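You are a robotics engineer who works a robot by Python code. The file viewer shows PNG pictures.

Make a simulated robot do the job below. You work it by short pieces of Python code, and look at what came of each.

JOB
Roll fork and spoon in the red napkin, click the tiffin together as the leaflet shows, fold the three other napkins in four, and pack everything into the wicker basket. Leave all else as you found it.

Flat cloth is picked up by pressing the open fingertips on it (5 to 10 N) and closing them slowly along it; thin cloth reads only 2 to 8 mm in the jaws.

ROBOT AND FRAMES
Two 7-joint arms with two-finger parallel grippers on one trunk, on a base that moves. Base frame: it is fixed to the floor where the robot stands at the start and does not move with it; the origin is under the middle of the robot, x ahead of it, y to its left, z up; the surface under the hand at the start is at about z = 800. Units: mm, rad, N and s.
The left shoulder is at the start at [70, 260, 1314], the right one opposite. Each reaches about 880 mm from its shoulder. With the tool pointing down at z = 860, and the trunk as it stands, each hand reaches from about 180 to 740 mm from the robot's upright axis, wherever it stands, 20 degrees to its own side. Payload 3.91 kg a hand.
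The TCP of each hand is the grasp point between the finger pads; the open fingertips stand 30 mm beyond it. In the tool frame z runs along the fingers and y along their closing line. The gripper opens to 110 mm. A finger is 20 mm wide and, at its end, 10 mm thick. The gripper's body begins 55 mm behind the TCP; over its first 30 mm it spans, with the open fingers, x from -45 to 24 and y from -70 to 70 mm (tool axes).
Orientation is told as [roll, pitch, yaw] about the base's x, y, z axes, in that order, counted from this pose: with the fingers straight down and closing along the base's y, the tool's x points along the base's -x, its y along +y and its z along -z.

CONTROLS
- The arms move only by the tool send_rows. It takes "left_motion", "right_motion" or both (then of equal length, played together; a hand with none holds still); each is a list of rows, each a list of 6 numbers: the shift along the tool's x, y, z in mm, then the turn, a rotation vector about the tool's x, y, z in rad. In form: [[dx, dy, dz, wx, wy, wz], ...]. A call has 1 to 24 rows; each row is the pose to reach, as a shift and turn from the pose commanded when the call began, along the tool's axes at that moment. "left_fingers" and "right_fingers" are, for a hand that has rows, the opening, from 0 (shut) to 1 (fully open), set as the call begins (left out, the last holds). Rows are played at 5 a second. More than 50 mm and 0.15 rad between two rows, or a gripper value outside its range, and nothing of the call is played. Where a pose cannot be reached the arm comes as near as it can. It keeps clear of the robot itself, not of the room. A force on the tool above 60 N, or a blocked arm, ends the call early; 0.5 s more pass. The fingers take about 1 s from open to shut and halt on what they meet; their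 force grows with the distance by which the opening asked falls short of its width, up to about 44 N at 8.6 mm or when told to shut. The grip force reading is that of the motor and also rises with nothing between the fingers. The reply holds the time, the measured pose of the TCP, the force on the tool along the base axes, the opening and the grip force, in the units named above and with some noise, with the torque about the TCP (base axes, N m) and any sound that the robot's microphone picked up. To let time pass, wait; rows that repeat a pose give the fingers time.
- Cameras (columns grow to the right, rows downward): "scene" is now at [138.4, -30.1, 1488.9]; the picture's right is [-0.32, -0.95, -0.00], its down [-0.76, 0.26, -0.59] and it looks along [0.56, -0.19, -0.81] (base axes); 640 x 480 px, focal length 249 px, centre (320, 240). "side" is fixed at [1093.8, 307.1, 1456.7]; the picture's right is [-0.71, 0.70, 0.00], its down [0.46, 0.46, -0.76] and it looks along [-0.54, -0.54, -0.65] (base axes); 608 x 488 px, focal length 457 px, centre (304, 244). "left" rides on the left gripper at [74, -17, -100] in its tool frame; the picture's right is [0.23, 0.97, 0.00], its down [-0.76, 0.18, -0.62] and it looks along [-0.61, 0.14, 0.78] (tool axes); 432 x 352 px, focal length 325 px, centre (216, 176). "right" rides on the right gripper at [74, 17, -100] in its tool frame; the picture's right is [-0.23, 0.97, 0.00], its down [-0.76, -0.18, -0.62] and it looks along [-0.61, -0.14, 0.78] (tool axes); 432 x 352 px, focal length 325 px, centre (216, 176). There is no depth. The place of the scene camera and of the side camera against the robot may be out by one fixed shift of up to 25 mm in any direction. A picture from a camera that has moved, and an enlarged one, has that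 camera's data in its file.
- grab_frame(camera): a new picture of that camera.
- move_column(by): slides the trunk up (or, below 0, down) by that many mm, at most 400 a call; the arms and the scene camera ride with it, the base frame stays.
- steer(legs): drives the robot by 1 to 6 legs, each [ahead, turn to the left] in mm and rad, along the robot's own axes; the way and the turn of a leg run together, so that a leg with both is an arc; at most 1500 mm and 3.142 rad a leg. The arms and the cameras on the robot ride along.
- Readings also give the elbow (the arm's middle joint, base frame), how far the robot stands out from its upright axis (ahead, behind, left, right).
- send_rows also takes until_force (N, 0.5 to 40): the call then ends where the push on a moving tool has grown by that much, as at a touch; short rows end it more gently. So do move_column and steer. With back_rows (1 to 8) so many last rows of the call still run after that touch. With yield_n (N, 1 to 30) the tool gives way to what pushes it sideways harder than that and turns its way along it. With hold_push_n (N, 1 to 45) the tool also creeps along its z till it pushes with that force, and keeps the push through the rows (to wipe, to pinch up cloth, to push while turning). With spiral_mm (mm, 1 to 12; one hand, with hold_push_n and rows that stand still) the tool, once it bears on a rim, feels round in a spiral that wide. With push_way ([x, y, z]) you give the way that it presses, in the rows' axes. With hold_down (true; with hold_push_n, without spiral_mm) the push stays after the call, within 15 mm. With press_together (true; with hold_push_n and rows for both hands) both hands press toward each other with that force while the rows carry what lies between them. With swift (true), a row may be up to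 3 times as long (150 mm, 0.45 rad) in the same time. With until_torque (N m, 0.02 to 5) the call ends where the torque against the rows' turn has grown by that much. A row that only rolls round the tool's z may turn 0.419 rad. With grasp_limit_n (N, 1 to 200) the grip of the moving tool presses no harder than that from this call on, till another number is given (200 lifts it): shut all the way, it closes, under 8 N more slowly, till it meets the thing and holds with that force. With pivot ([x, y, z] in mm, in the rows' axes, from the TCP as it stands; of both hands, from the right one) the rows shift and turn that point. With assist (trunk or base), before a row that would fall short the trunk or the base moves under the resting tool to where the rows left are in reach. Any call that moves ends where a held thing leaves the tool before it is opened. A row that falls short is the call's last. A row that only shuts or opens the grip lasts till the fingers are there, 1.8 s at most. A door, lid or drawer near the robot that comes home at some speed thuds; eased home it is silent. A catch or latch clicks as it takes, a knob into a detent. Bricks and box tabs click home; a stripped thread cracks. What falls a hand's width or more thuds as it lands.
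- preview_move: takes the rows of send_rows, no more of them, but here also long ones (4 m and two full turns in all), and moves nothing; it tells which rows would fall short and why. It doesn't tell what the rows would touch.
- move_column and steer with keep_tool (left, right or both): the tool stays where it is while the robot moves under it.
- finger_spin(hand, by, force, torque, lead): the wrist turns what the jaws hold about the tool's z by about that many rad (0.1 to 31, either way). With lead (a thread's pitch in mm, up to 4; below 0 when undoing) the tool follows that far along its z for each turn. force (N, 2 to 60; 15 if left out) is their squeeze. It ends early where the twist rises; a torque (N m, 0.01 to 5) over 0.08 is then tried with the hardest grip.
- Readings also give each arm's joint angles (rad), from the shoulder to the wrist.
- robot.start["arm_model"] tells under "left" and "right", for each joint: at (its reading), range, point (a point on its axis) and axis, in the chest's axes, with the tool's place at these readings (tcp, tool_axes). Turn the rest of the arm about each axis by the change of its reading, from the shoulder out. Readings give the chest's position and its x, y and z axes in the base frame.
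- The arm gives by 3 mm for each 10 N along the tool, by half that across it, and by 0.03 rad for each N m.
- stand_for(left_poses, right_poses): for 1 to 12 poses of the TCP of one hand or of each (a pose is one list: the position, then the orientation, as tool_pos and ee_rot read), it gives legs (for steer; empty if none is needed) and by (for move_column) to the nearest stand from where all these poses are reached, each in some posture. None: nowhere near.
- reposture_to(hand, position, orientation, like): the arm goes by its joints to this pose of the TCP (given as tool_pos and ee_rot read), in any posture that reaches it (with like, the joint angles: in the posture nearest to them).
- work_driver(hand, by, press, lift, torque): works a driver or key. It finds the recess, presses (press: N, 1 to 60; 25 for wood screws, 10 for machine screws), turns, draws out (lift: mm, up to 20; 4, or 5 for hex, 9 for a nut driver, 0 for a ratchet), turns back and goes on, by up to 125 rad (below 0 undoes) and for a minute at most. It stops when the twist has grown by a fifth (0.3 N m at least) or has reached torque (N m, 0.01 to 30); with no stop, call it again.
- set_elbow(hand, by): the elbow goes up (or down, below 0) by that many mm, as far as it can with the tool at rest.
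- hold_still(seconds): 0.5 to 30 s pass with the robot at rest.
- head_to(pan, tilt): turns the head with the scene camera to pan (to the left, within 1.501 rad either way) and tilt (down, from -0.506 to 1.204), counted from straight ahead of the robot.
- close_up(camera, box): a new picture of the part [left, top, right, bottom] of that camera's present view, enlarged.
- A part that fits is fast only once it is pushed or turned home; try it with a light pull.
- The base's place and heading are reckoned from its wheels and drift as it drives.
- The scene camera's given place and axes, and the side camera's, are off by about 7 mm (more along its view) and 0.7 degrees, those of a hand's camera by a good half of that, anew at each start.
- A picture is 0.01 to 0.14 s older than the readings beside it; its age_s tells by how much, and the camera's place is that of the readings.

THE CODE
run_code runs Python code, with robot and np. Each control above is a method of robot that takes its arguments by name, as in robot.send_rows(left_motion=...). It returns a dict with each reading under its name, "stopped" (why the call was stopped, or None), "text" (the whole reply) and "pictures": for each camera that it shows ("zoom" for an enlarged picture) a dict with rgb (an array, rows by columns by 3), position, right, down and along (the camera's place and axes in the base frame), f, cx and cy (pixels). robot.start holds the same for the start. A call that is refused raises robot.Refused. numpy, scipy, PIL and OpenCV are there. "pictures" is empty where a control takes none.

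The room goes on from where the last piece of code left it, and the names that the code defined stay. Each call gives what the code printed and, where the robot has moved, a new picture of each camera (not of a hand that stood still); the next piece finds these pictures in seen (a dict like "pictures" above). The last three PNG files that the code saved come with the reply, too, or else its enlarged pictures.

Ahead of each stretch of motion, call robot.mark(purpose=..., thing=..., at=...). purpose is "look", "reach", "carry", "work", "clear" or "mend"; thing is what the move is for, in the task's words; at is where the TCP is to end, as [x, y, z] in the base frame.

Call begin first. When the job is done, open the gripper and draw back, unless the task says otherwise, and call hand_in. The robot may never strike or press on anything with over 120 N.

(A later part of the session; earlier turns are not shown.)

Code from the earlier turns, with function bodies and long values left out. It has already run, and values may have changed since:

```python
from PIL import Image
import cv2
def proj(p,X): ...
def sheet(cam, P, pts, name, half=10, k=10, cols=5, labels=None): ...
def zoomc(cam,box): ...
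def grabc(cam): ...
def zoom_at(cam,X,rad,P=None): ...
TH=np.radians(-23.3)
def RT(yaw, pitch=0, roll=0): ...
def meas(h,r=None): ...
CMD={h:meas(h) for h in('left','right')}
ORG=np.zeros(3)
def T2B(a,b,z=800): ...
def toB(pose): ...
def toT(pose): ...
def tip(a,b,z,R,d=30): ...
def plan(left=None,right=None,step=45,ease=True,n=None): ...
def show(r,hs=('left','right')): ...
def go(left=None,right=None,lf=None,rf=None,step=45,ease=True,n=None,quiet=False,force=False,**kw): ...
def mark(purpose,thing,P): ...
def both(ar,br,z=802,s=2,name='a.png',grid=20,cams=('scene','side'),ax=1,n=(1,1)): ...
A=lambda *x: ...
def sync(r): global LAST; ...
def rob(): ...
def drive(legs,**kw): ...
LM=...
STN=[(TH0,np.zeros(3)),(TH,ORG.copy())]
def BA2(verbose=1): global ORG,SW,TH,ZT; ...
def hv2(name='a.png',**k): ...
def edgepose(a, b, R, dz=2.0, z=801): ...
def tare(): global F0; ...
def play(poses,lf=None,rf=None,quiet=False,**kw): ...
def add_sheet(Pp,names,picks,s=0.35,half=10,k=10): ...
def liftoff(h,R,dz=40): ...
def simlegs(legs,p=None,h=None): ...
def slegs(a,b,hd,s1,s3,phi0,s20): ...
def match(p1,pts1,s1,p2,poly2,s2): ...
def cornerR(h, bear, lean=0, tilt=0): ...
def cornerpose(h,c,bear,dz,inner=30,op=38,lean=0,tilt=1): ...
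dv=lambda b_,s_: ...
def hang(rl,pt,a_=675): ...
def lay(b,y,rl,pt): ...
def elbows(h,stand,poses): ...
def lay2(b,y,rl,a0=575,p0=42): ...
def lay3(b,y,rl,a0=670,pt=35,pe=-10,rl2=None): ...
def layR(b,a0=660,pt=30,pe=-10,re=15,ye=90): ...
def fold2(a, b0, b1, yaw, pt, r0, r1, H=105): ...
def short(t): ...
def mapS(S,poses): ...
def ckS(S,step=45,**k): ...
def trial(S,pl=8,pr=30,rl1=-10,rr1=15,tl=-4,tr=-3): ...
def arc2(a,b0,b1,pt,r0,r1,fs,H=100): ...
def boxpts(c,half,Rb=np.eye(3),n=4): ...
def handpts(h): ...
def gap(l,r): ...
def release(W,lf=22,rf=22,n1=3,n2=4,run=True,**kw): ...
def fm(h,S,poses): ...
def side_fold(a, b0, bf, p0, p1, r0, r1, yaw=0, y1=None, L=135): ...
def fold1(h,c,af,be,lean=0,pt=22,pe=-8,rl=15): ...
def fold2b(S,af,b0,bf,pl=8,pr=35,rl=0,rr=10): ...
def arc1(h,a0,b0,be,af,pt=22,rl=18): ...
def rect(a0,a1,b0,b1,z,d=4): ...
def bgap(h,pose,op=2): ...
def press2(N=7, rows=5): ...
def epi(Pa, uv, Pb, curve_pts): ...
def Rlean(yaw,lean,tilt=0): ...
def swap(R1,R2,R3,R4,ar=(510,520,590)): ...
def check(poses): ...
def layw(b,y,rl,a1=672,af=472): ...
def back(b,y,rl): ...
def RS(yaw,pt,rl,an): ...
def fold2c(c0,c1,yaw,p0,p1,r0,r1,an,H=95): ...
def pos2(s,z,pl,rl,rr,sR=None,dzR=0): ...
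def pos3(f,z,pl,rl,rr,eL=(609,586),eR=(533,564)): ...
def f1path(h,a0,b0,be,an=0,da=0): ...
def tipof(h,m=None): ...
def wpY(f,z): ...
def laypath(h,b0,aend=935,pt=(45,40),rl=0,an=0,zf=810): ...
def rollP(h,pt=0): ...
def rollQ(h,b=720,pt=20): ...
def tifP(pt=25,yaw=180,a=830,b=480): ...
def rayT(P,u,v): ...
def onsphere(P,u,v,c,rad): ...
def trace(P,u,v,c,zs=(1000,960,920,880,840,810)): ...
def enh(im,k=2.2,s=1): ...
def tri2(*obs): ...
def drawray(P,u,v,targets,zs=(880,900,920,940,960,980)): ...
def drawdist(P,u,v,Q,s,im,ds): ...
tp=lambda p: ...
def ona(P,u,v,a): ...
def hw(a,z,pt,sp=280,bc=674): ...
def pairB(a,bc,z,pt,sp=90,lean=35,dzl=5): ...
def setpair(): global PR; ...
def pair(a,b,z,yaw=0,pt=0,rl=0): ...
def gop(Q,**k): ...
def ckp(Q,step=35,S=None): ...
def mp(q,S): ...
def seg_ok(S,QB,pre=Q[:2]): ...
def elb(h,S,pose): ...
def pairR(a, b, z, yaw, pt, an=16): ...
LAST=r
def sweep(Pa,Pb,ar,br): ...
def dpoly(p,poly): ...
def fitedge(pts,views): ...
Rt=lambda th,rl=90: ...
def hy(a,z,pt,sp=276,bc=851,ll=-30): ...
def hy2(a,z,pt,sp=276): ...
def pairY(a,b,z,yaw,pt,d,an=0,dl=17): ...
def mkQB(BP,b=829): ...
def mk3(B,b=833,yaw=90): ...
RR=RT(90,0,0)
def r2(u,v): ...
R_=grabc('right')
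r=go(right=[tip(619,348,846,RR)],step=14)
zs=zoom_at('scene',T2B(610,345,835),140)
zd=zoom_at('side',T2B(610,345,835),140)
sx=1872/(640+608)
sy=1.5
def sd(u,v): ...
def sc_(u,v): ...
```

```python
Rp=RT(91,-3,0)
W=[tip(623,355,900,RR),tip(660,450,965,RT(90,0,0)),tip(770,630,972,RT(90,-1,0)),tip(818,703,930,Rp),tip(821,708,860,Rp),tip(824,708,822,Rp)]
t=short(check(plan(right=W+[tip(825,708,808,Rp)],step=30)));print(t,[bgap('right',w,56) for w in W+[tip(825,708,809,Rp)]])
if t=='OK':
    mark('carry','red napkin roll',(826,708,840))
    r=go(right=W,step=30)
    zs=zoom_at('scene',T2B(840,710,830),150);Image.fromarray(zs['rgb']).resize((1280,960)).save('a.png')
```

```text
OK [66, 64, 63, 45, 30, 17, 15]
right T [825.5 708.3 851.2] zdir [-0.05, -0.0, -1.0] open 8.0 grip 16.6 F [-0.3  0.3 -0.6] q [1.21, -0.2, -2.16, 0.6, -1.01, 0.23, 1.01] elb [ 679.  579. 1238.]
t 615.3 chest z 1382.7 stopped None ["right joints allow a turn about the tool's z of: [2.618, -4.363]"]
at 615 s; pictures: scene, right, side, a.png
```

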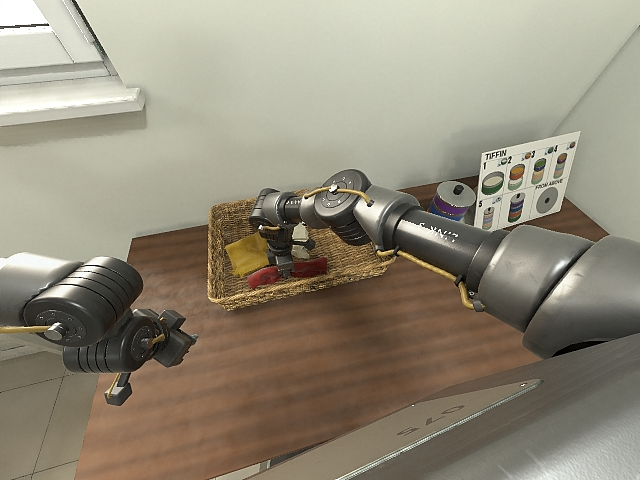

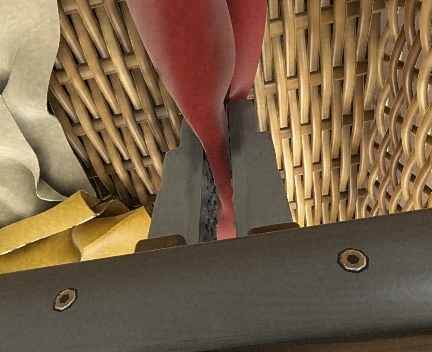

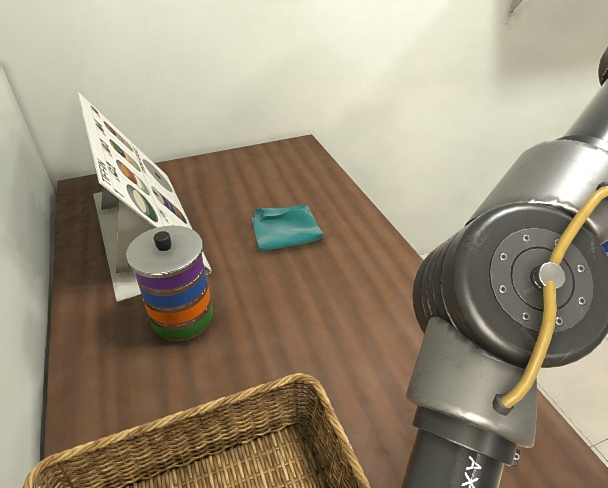

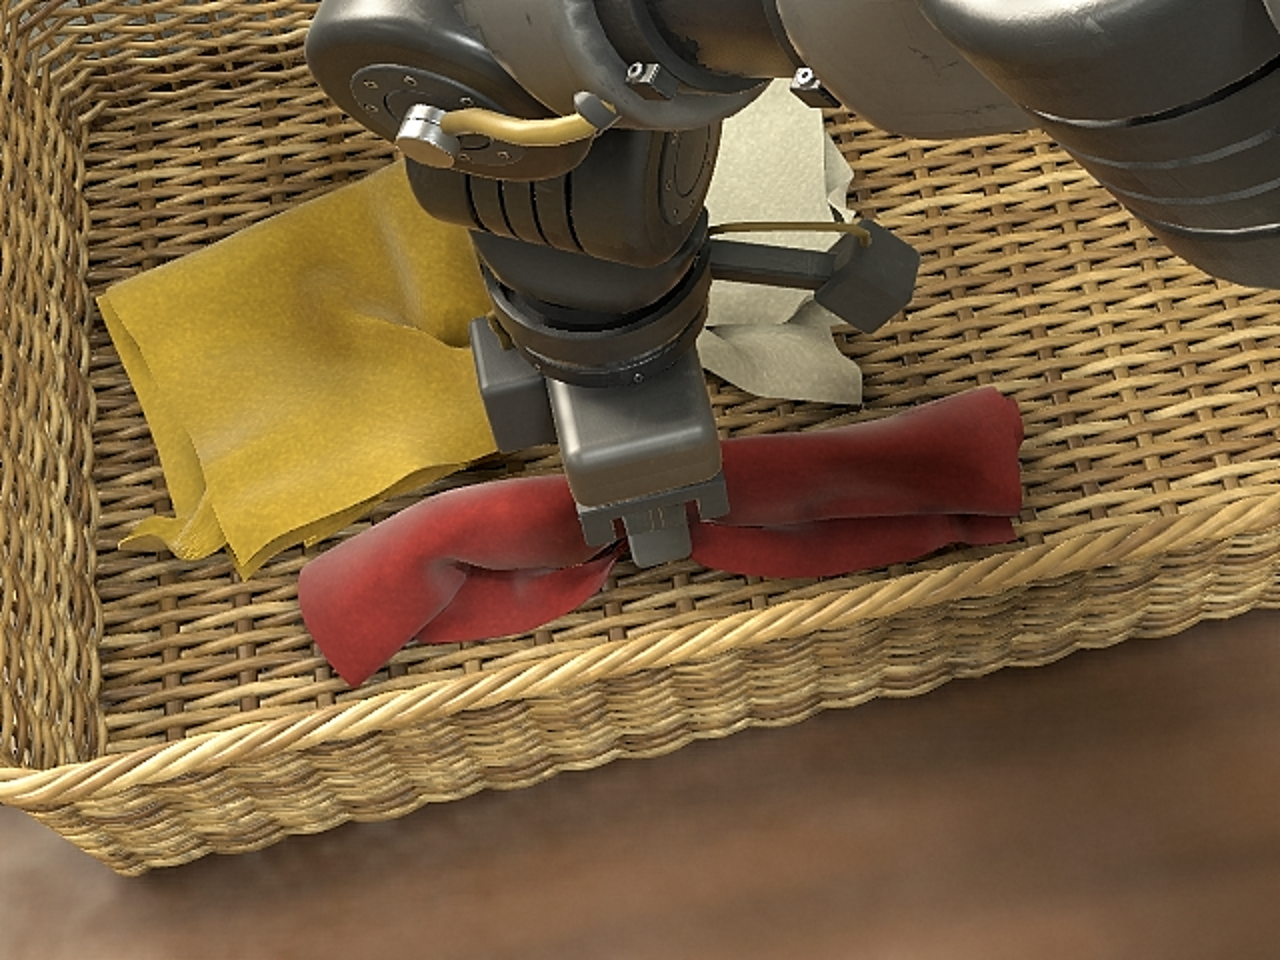

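```python
r=go(right=[tip(825,708,806,Rp)],n=5,until_force=3)
print(tipof('right'))
t0=tipof('right')
mark('clear','red napkin roll',(825,700,985))
r=release({'right':[tip(t0[0],t0[1],t0[2]+3,Rp),tip(826,708,860,Rp),tip(824,700,905,Rp)]},rf=58,n1=4,n2=4)
zs=zoom_at('scene',T2B(840,710,830),150);Image.fromarray(zs['rgb']).resize((1280,960)).save('a.png')
```

```text
right T [827.3 708.4 840.5] zdir [-0.05, 0.0, -1.0] open 8.0 grip 16.8 F [-0.3  0.4  0.3] q [1.19, -0.23, -2.24, 0.53, -0.96, 0.3, 1.03] elb [ 672.  589. 1230.]
t 616.9 chest z 1382.3 stopped stopped in row 5 (right hand): the force on the tool changed by as much as was asked; the commanded pose now lies on the row's line, as far along as the tool got ["right joints allow a turn about the tool's z of: [2.269, -4.363]", "stopped in row 5 (right hand): the force on the tool changed by as much as was asked; the commanded pose now lies on the row's line, as far along as the tool got"]
[825.8 708.4 810.5]
OK 
right T [825.6 700.4 935.4] zdir [-0.06, 0.0, -1.0] open 58.0 grip 0.0 F [-0.2  0.5 -0.1] q [1.4, -0.04, -2.02, 1.0, -1.12, 0.14, 1.16] elb [ 715.  528. 1304.]
t 619.1 chest z 1382.3 stopped None ["right joints allow a turn about the tool's z of: [2.094, -4.538]"]
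at 619 s; pictures: scene, right, side, a.png
```

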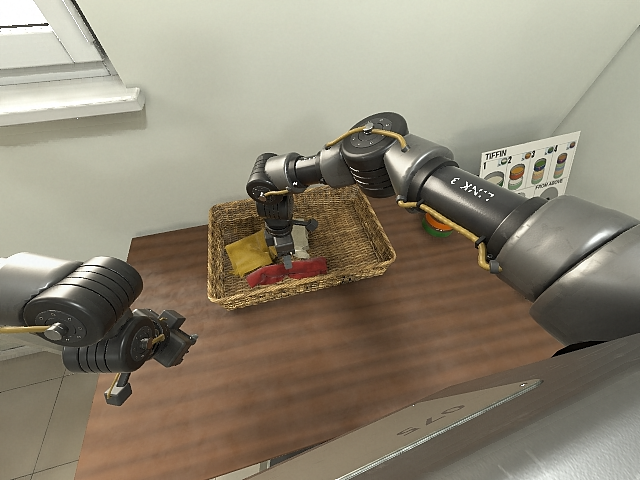

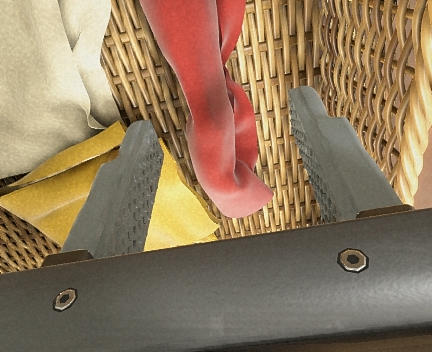

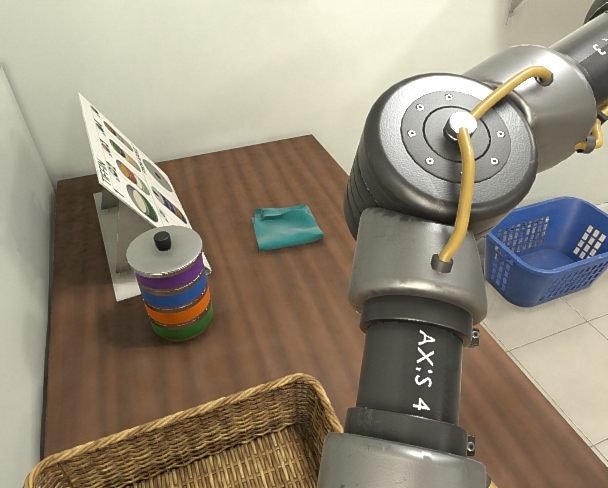

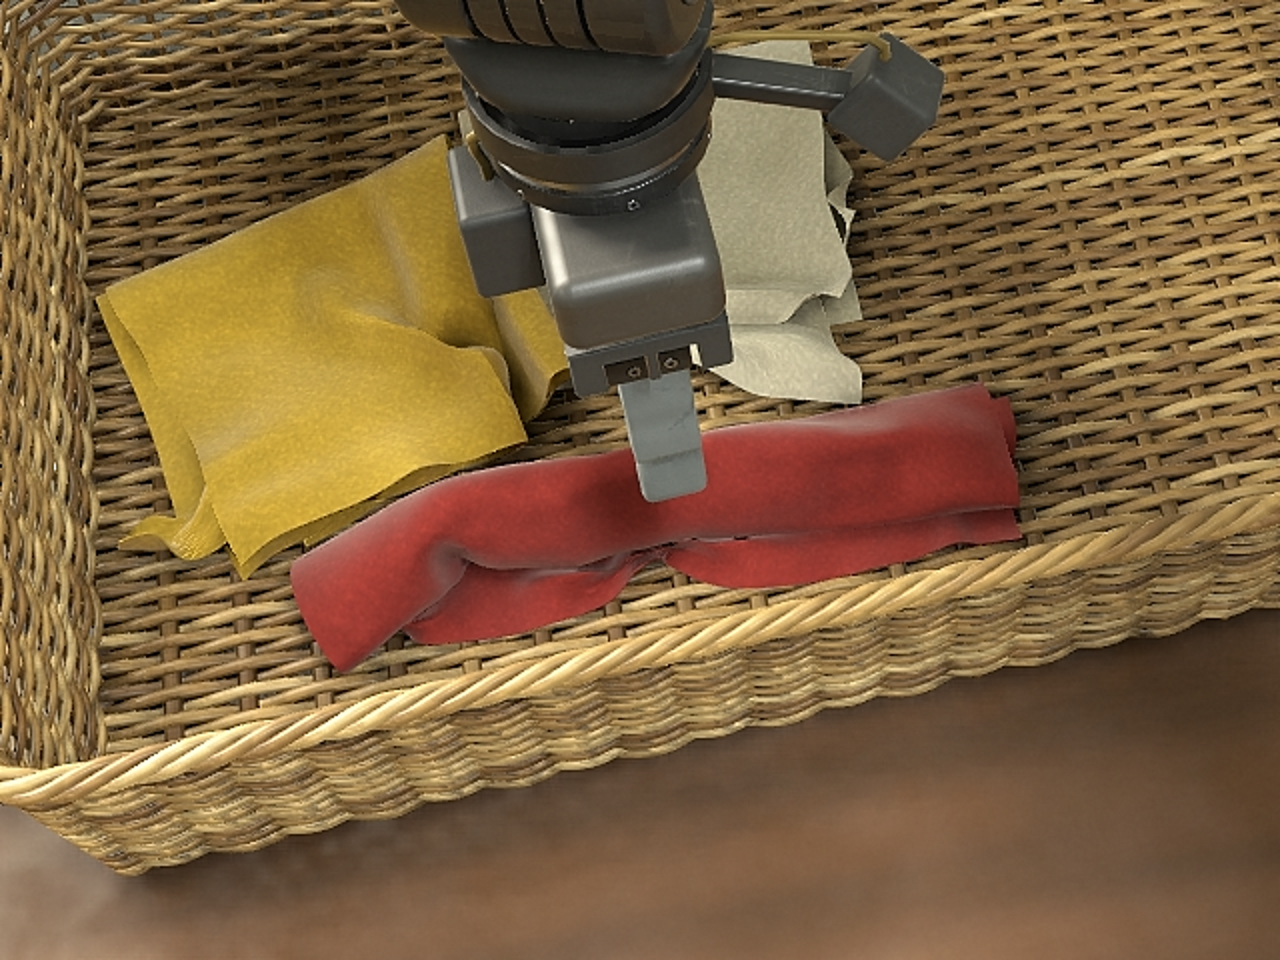

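```python
both((510,740),(-190,50),806,3.5,'a.png',cams=('side',))
zd=zoom_at('side',T2B(620,-70,805),95);Image.fromarray(enh(zd['rgb'],1.6,2)).save('b.png')
for S in[(170,400,-43,1280),(160,420,-45,1260),(185,400,-42,1280),(170,400,-38,1280),(170,400,-43,1230)]:
    for pf,pn in((0,25),(10,33)):
        Lp=[tip(682,-25,z,RT(180,pf,0)) for z in(801,880)];Rp_=[tip(570,-15,z,RT(0,pn,0)) for z in(806,880)]
        print(S,pf,pn,fm('left',S,Lp),fm('right',S,Rp_),gap(toB(Lp[0]),toB(Rp_[0])))
```

```text
(170, 400, -43, 1280) 0 25 25 96 62.8
(170, 400, -43, 1280) 10 33 46 85 56.7
(160, 420, -45, 1260) 0 25 04 96 62.8
(160, 420, -45, 1260) 10 33 45 85 56.7
(185, 400, -42, 1280) 0 25 24 95 62.8
(185, 400, -42, 1280) 10 33 46 85 56.7
(170, 400, -38, 1280) 0 25 02 95 62.8
(170, 400, -38, 1280) 10 33 03 85 56.7
(170, 400, -43, 1230) 0 25 46 84 62.8
(170, 400, -43, 1230) 10 33 58 64 56.7
at 619 s; pictures: a.png, b.png
```

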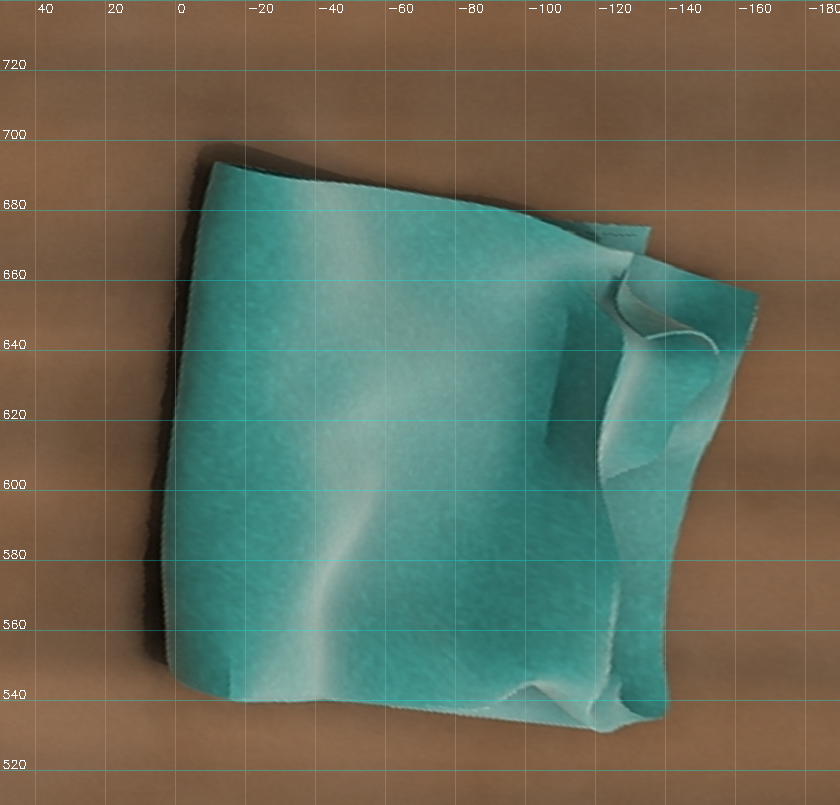

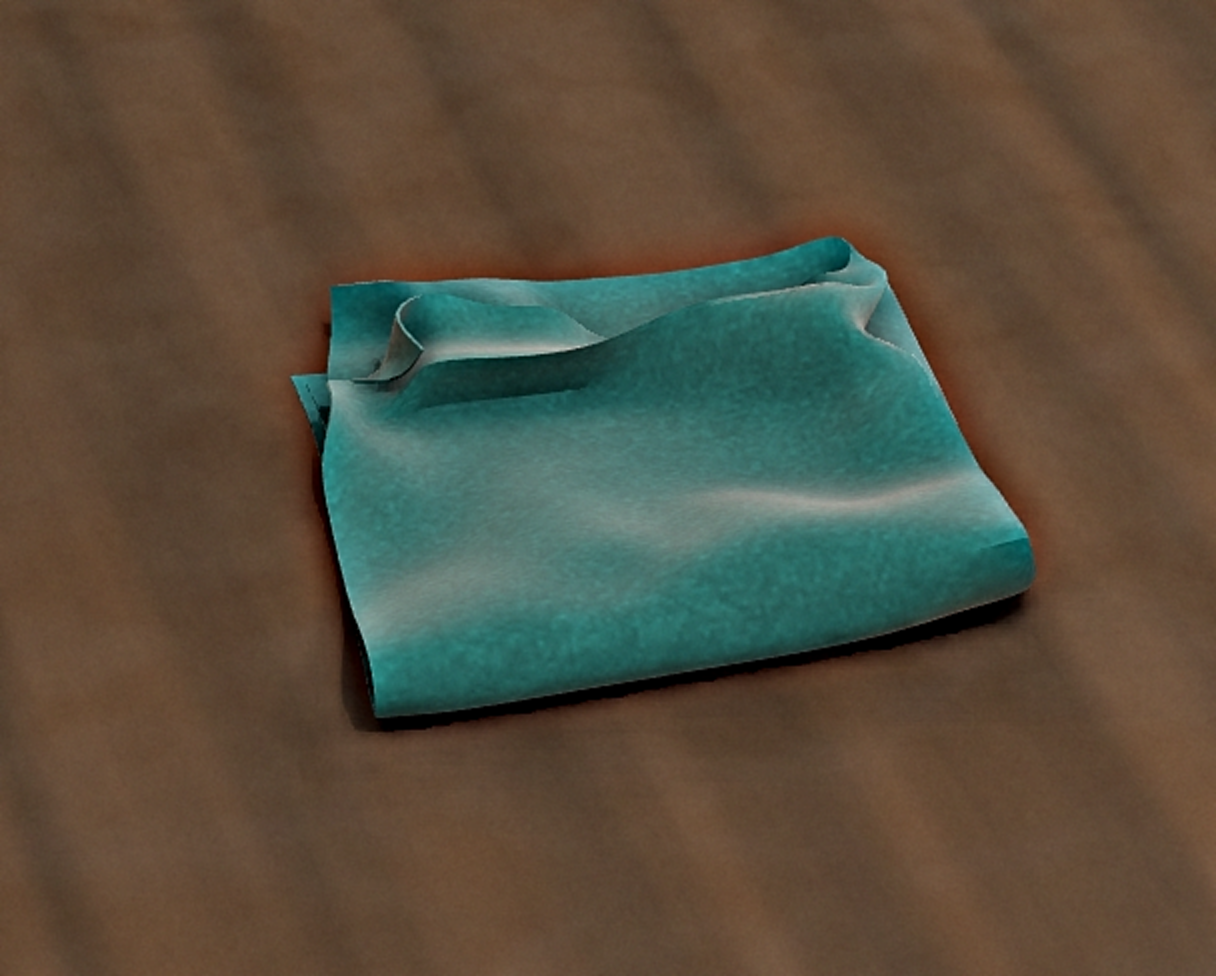

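```python
SP=(175,395,-44,1240)
AN=-5.5
RLt=RS(180,8,0,AN);RRt=RS(0,30,0,AN)
HL=tip(672,-24,868,RLt);HR=tip(572,-14,872,RRt)
print(fm('left',SP,[HL,tip(676,-30,801,RLt),tip(676,-52,801,RLt)]),fm('right',SP,[HR,tip(574,-14,806,RRt),tip(574,-40,806,RRt)]),gap(toB(HL),toB(HR)))
TL=mapS(SP,[HL])[0];TR=mapS(SP,[HR])[0];print(TL[0],TR[0],TL[1][:,2].round(2),TR[1][:,2].round(2))
WL=[TL];WR=[tip(815,690,960,RT(80,0,5)),TR]
ps=plan(left=WL,right=WR,step=40);print(short(check(ps)),[gap(l,r) for l,r in zip(ps['left'],ps['right'])],[bgap('right',toT(p),58) for p in ps['right']],[bgap('left',toT(p),40) for p in ps['left']])
lg=slegs(175,395,-44,-200,90,-84,300);print(lg,simlegs(lg),simlegs(lg[:1]),simlegs(lg[:2]))
```

```text
874 599 44.4
[ 900.9  799.7 1040. ] [ 819.2  724.1 1040.3] [ 0.1  0.1 -1. ] [ 0.4  0.3 -0.9]
OK [214.5, 196.5, 178.8, 160.7, 142.6, 124.7, 108.0, 93.1, 80.2, 65.9, 54.2, 47.0, 43.3, 43.2, 44.4] [41, 48, 58, 65, 71, 77, 83, 89, 94, 99, 103, 107, 111, 114, 116] [106, 95, 89, 86, 83, 80, 80, 83, 90, 100, 110, 117, 124, 132, 136]
[[-200.0, -1.614564757803303], [352.7179615186097, 0.0], [90.0, 0.7688495606369159]] (array([175., 395.]), np.float64(-44.0)) (array([127.3, 827.7]), np.float64(-88.05183490498295)) (array([139.3, 475.2]), np.float64(-88.05183490498295))
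at 619 s; pictures: scene, side
```

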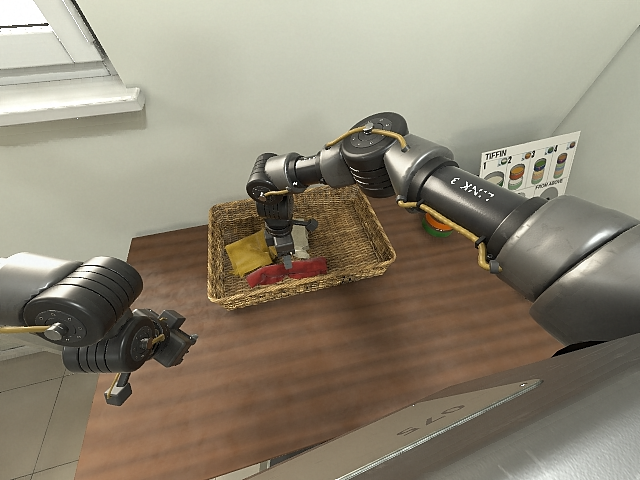

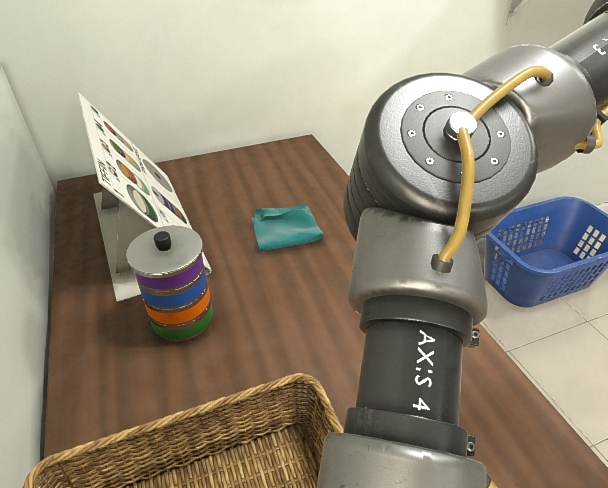

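```python
Pd=grabc('side')
for u,v,z in((520,303,0),(600,270,0),(487,225,280),(520,260,280),(600,235,280)):
    o,d=rayT(Pd,u,v);print((o+(z-o[2])/d[2]*d).round())
print({k:np.round(v).tolist() for k,v in LM.items()})
mark('reach','teal napkin',HL[0])
r=go(left=WL,right=WR,step=40,lf=54,rf=50)
```

```text
[-473. -175.    0.]
[-962. -199.   -0.]
[-399. -406.  280.]
[-371. -178.  280.]
[-782. -176.  280.]
{'fork': [949.0, 255.0, 804.0], 'knob': [705.0, 48.0, 835.0], 'leaf': [805.0, 14.0, 806.0], 'rFL': [689.0, 476.0, 801.0], 'rFR': [684.0, 196.0, 801.0], 'rNL': [407.0, 486.0, 801.0], 'rNR': [402.0, 206.0, 802.0], 'spoon': [415.0, -247.0, 802.0], 'tNR': [367.0, -497.0, 800.0], 'teal': [544.0, -90.0, 802.0], 'wFR': [698.0, 550.0, 802.0], 'wNR': [395.0, 556.0, 801.0], 'leafTL': [955.0, 24.0, 1065.0], 'leafTR': [980.0, -393.0, 1066.0], 'yNL': [407.0, 1212.0, 801.0], 'yFL': [710.0, 1196.0, 801.0], 'yNR': [398.0, 910.0, 801.0], 'yFR': [700.0, 894.0, 801.0], 'tFL': [1125.0, 1239.0, 800.0]}
left T [ 900.8  798.  1039.9] zdir [0.09, 0.09, -0.99] open 54.0 grip 0.0 F [-0.3  0.3  0.4] q [1.63, -0.22, -2.27, 0.82, -1.08, 0.38, 0.23] elb [ 682.  898. 1383.]
right T [ 818.9  723.8 1039.9] zdir [0.36, 0.34, -0.87] open 50.0 grip 0.1 F [-0.2  0.8 -0.1] q [1.4, 0.3, -1.71, 1.72, -0.98, -0.51, 2.16] elb [ 721.  399. 1317.]
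t 622.5 chest z 1382.5 stopped None ["left joints allow a turn about the tool's z of: [3.491, -3.316]", "right joints allow a turn about the tool's z of: [1.047, -5.585]"]
at 622 s; pictures: scene, right, left, side
```

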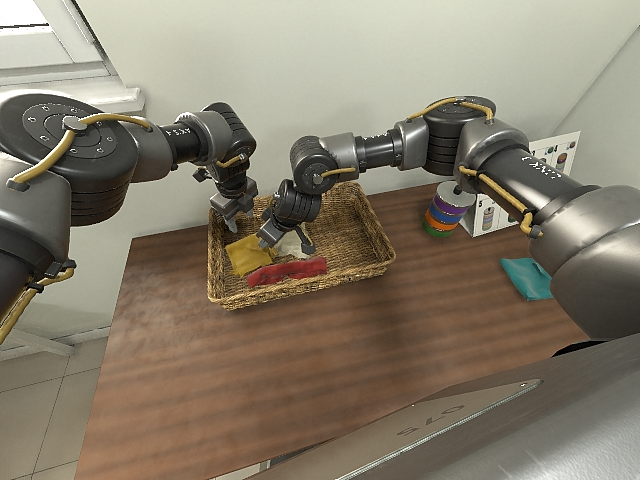

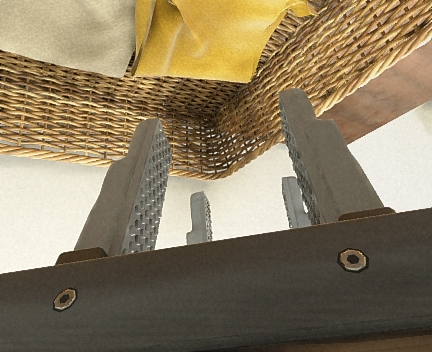

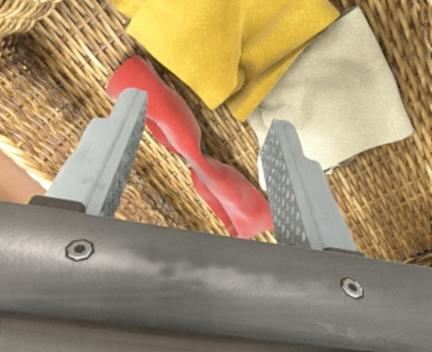

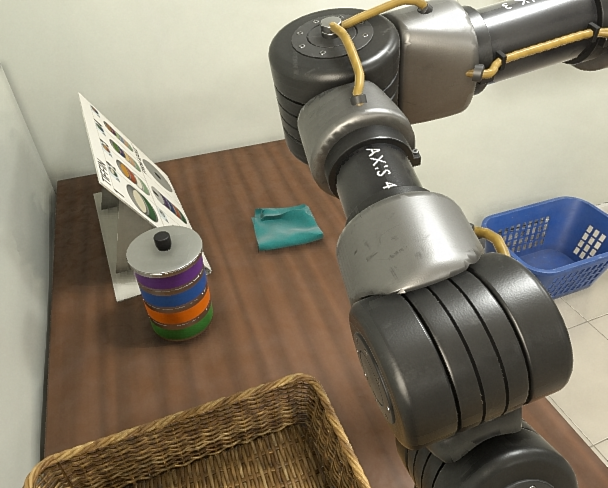

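```python
lg=slegs(175,395,-44,-200,90,-84,300)
r=drive(lg)
STN.append((TH,ORG.copy()));CUR=len(STN)-1; Psc=grabc('scene'); names=['leaf','leafTL','leafTR','tNR']
print([proj(Psc,T2B(*LM[n])).round() for n in names])
sheet('scene',Psc,[proj(Psc,T2B(*LM[n])) for n in names],'b.png',labels=names,cols=4,half=15)
```

```text
left T [ 645.9  -24.4 1040.2] zdir [0.13, -0.02, -0.99] open 54.0 grip 0.1 F [0.2 0.3 0.4] q [1.63, -0.21, -2.26, 0.83, -1.08, 0.37, 0.24] elb [ 582.  207. 1384.]
right T [ 536.6  -10.3 1040.2] zdir [0.49, -0.05, -0.87] open 50.0 grip 0.0 F [ 0.5  0.7 -0.1] q [1.4, 0.3, -1.7, 1.72, -0.98, -0.51, 2.16] elb [ 224. -144. 1316.]
t 631.3 chest z 1382.5 stopped None ['cut short: leg 1']
robot (array([ 164.7,  406.7, 1382.5]), np.float64(-45.390414399802665))
[array([212., 250.]), array([136., 183.]), array([223., 114.]), array([374., 198.])]
at 631 s; pictures: scene, right, left, side, b.png
```

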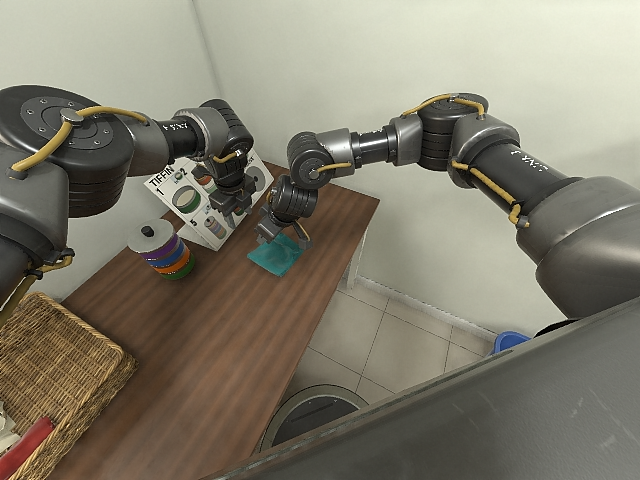

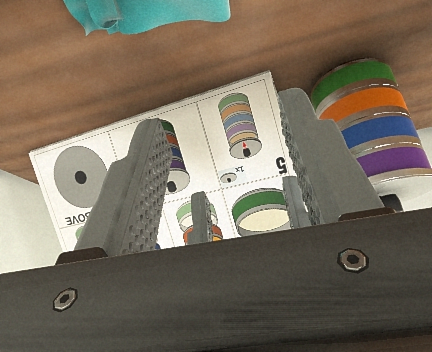

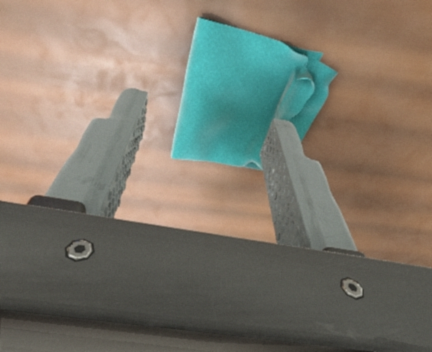

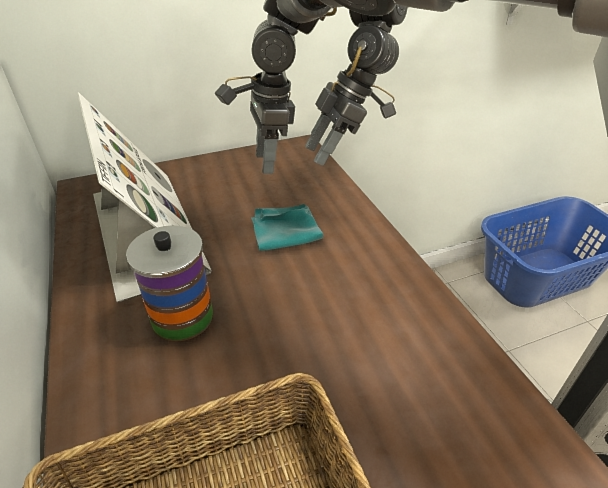

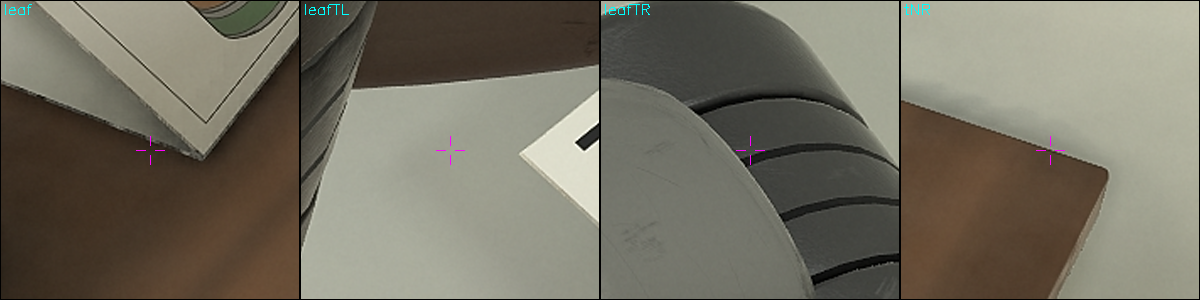

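```python
print(r['text']);print({k:v for k,v in r.items() if k not in('text','pictures')}.keys())
add_sheet(Psc,names,{'leaf':(202,156),'leafTL':(520,153),'tNR':(1110,171)},half=15);BA2(0)
print(rob(),tipof('left'),tipof('right'))
Pd=grabc('side')
for h in CMD:
    p,R=meas(h);print(h,[proj(Pd,p+30*R[:,2]+sg*(LAST[h+'_opening']/2+5)*R[:,1]).round(1) for sg in(1,-1)])
zd=zoomc('side',[230,100,370,212]);Image.fromarray(zd['rgb']).resize((1120,896)).save('a.png')
```

```text
time: 631.3
left_tool_pos: [535.7, -284.7, 1040.2]
left_ee_rot: [0.002, 0.135, 2.576]
left_contact_force: [0.3, 0.2, 0.4]
left_ft_torque: [-0.04, 0.05, 0.01]
left_opening: 54.0
left_grip_force: 0.1
left_joint angles: [1.63, -0.209, -2.264, 0.834, -1.08, 0.367, 0.241]
left_elbow: [577.0, -48.0, 1384.0]
right_tool_pos: [442.9, -225.3, 1040.2]
right_ee_rot: [0.003, -0.517, -0.558]
right_contact_force: [0.7, 0.4, -0.1]
right_ft_torque: [-0.06, 0.09, -0.09]
right_opening: 50.0
right_grip_force: 0.0
right_joint angles: [1.401, 0.305, -1.705, 1.724, -0.977, -0.508, 2.157]
right_elbow: [103.0, -213.0, 1316.0]
trunk travel left (down, up): [-893.0, 47.0]
robot x, y, heading: [285.5, 312.9, -1.23]
stands out: [700.0, 280.0, 330.0, 410.0]
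chest position: [284.7, 310.6, 1382.5]
chest axes: [[0.331, -0.9436, -0.0002], [0.9436, 0.331, -0.0005], [0.0006, 0.0, 1.0]]
head pan, tilt: [-0.326, 0.939]
cut short: leg 1
dict_keys(['stopped', 'time', 'left_tool_pos', 'left_ee_rot', 'left_contact_force', 'left_ft_torque', 'left_opening', 'left_grip_force', 'left_joint angles', 'left_elbow', 'right_tool_pos', 'right_ee_rot', 'right_contact_force', 'right_ft_torque', 'right_opening', 'right_grip_force', 'right_joint angles', 'right_elbow', 'trunk travel left (down, up)', 'robot x, y, heading', 'stands out', 'chest position', 'chest axes', 'head pan, tilt', 'cut short'])
(array([ 177.3,  402.7, 1382.5]), np.float64(-44.500500208165505)) [ 669.1  -21.4 1010.5] [ 570.4   -9.9 1014.1]
left [array([259.5, 156.8]), array([266.2, 172.9])]
right [array([316.6, 163.4]), array([307.8, 149.1])]
at 631 s; pictures: a.png
```

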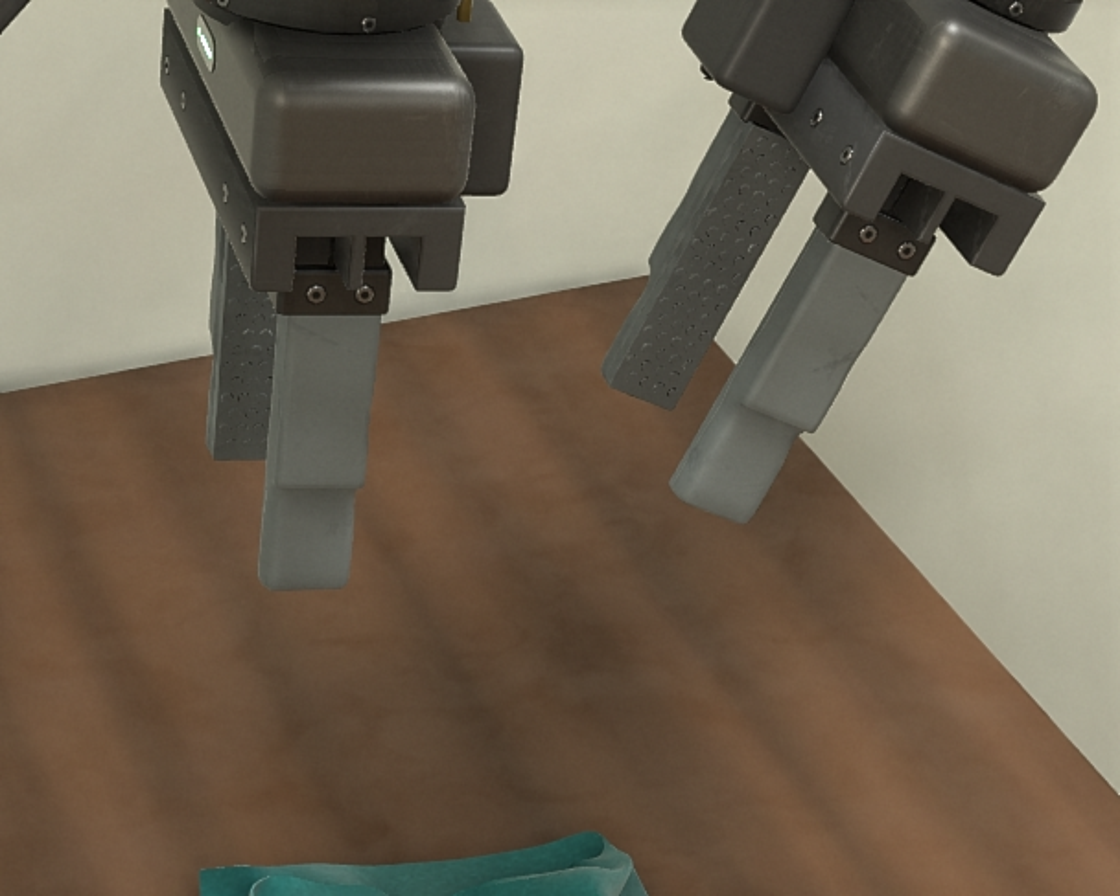

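```python
mark('reach','teal napkin',(666,-21,900))
r=robot.move_column(by=-140);sync(r);show(r);print(rob(),tipof('left'),tipof('right'))
hv2('a.png',z=808,half=80,s=4.5)
both((510,740),(-190,50),808,3,'b.png')
L=grabc('left');R_=grabc('right')
Image.fromarray(np.hstack([cv2.resize(L['rgb'],None,fx=2,fy=2,interpolation=cv2.INTER_CUBIC),cv2.resize(R_['rgb'],None,fx=2,fy=2,interpolation=cv2.INTER_CUBIC)])).save('c.png')
```

```text
left T [664.5 -21.3 901.2] zdir [0.13, -0.02, -0.99] open 54.0 grip 0.2 F [-0.   0.3  0.4] q [1.63, -0.21, -2.27, 0.83, -1.08, 0.37, 0.24] elb [ 598.  210. 1245.]
right T [554.5  -8.3 901.2] zdir [0.49, -0.05, -0.87] open 50.0 grip 0.1 F [ 0.4  0.4 -0.2] q [1.4, 0.3, -1.7, 1.73, -0.98, -0.51, 2.16] elb [ 245. -147. 1177.]
t 633.6 chest z 1242.2 stopped None []
(array([ 176.2,  402.8, 1242.2]), np.float64(-44.51320993753536)) [668.6 -21.8 871.5] [569.3  -9.7 875.1]
at 634 s; pictures: scene, right, left, side, a.png, b.png, c.png
```

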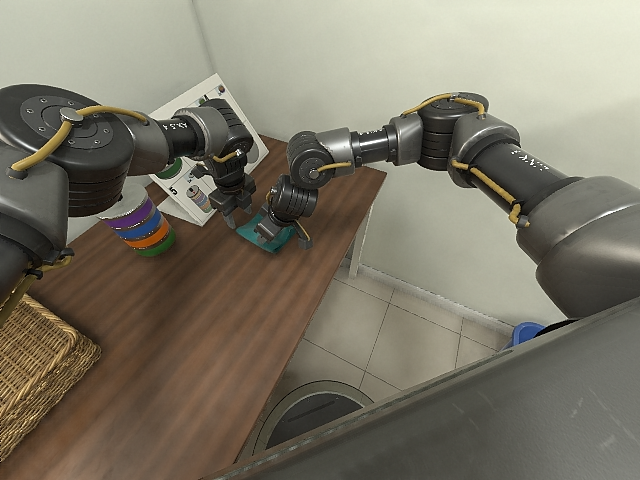

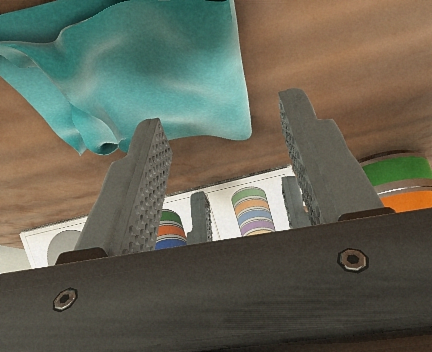

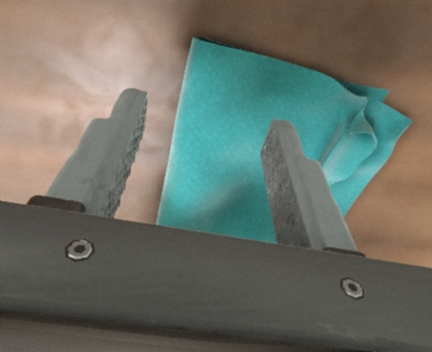

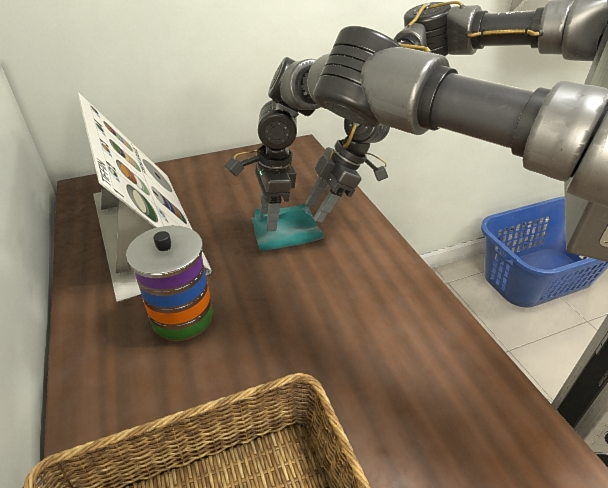

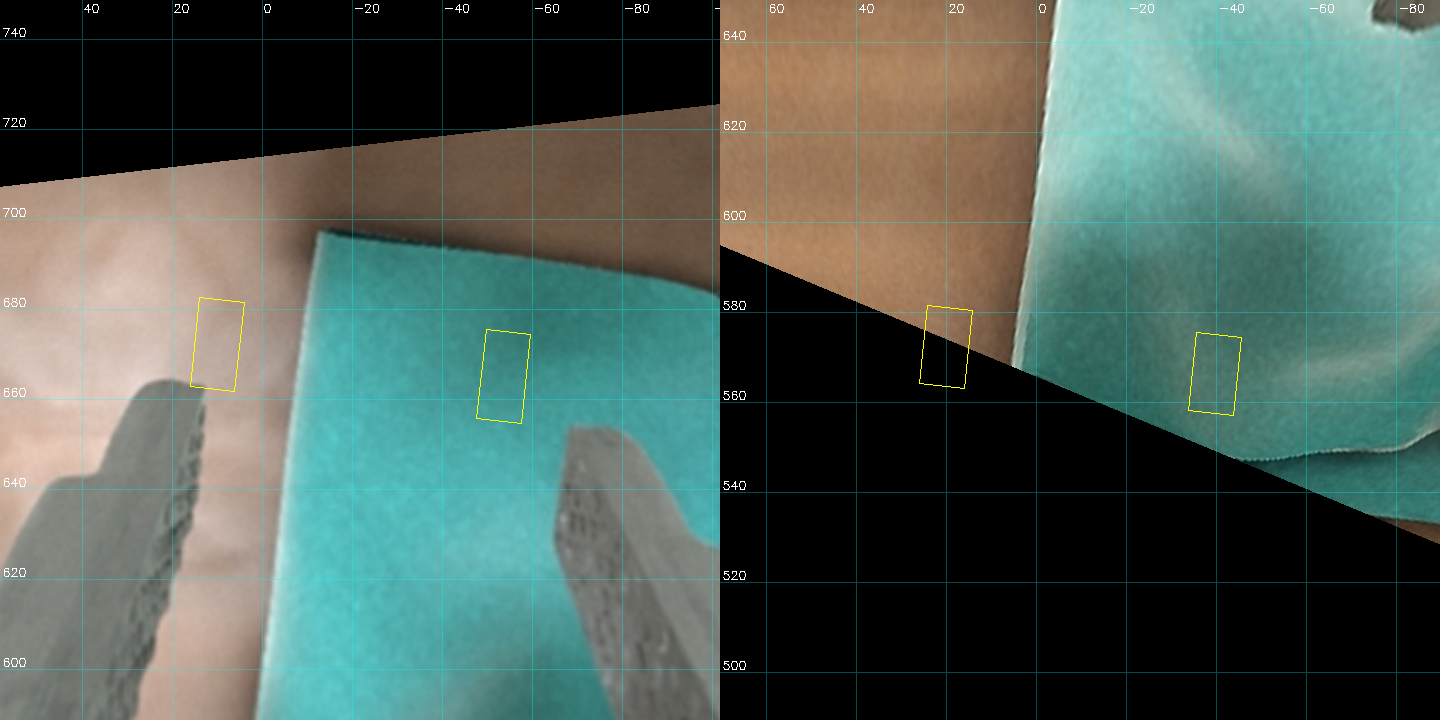

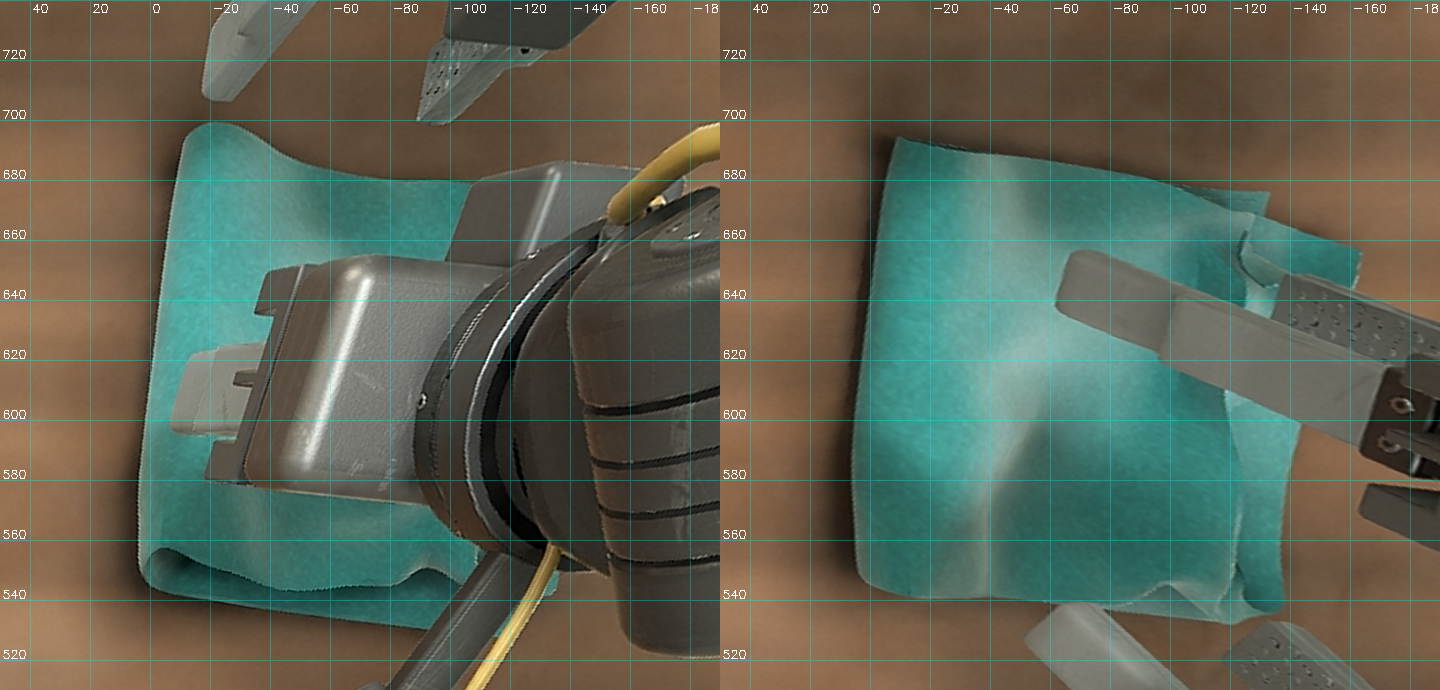

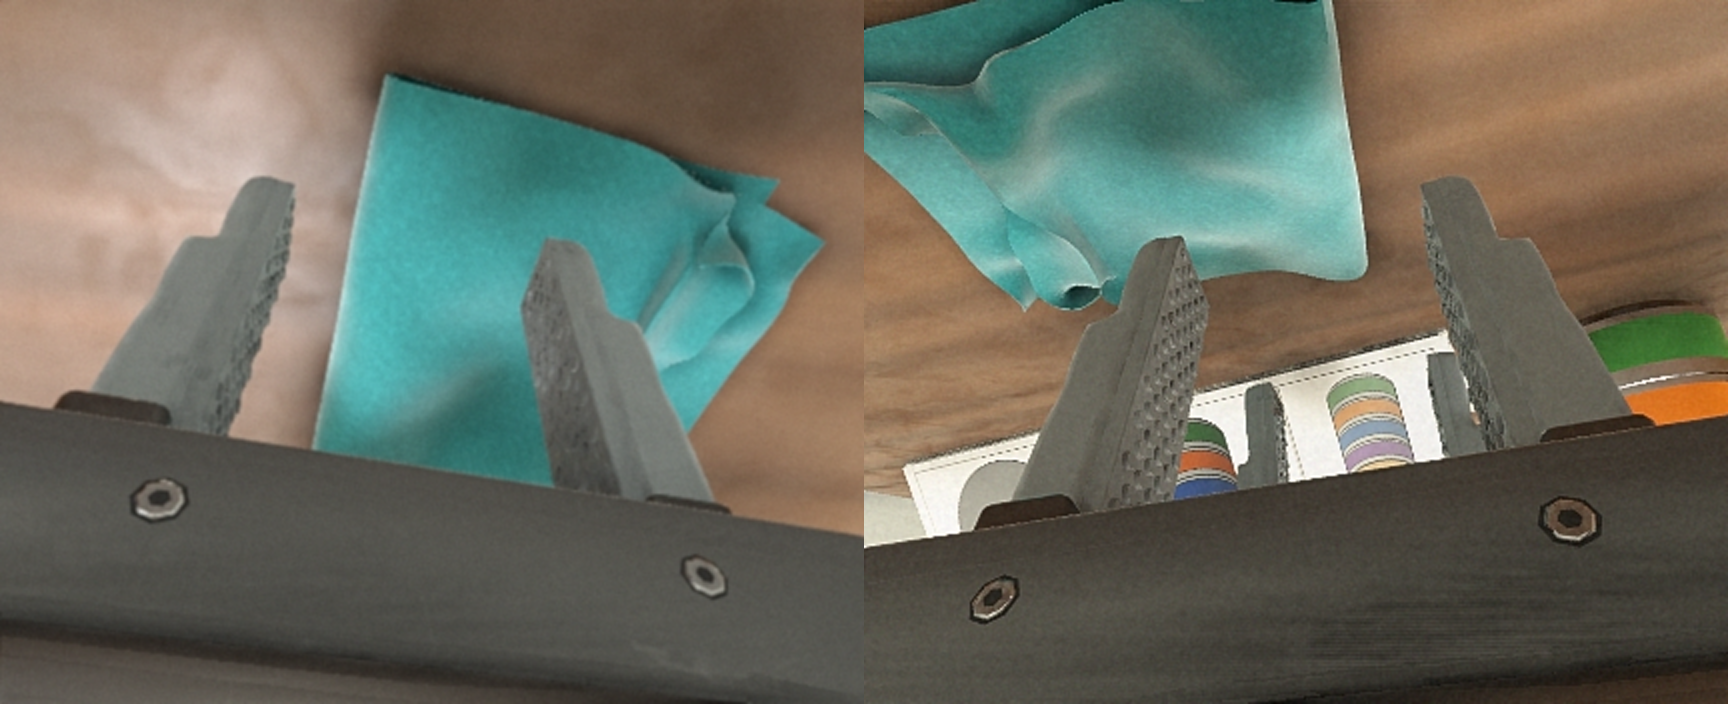

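```python
RLt=RS(180,6,-4,AN);RRt=RS(0,30,-4,AN)
GL=edgepose(664,-28,RLt,4);GR=edgepose(558,-14.5,RRt,4)
print(tp(toB(GL)),tp(toB(GR)),gap(toB(GL),toB(GR)))
tare()
mark('reach','teal napkin',GL[0])
r=go(left=[(GL[0]+A(0,0,28),RLt),GL],right=[(GR[0]+A(0,0,28),RRt),GR],lf=49,rf=47,step=22,quiet=True)
r=press2(5,4)
print(tipof('left'),tipof('right'))
hv2('a.png',z=806,half=60,s=5)
```

```text
[673.9 -28.9 806. ] [566.7 -15.  810. ] 56.2
left T [670.9 -26.6 833.2] zdir [0.1, -0.08, -0.99] open 48.8 grip 0.0 F [ 0.6 -0.4  4.1] q [1.45, -0.21, -2.19, 0.64, -1.03, 0.27, 0.11] elb [ 594.  213. 1180.]
right T [553.5 -12.2 832.8] zdir [0.49, -0.1, -0.87] open 47.0 grip 0.0 F [-2.9  0.6  4.6] q [1.29, 0.28, -1.78, 1.62, -0.84, -0.61, 2.0] elb [ 245. -134. 1132.]
t 635.8 chest z 1242.6 stopped None ["left joints allow a turn about the tool's z of: [3.316, -5.585]", "right joints allow a turn about the tool's z of: [2.618, -5.411]"]
{'left': [0.08, -0.03, 0.01], 'right': [0.04, 0.11, 0.0]}
[673.9 -29.1 803.5] [568.2 -15.4 806.8]
at 636 s; pictures: scene, right, left, side, a.png
```

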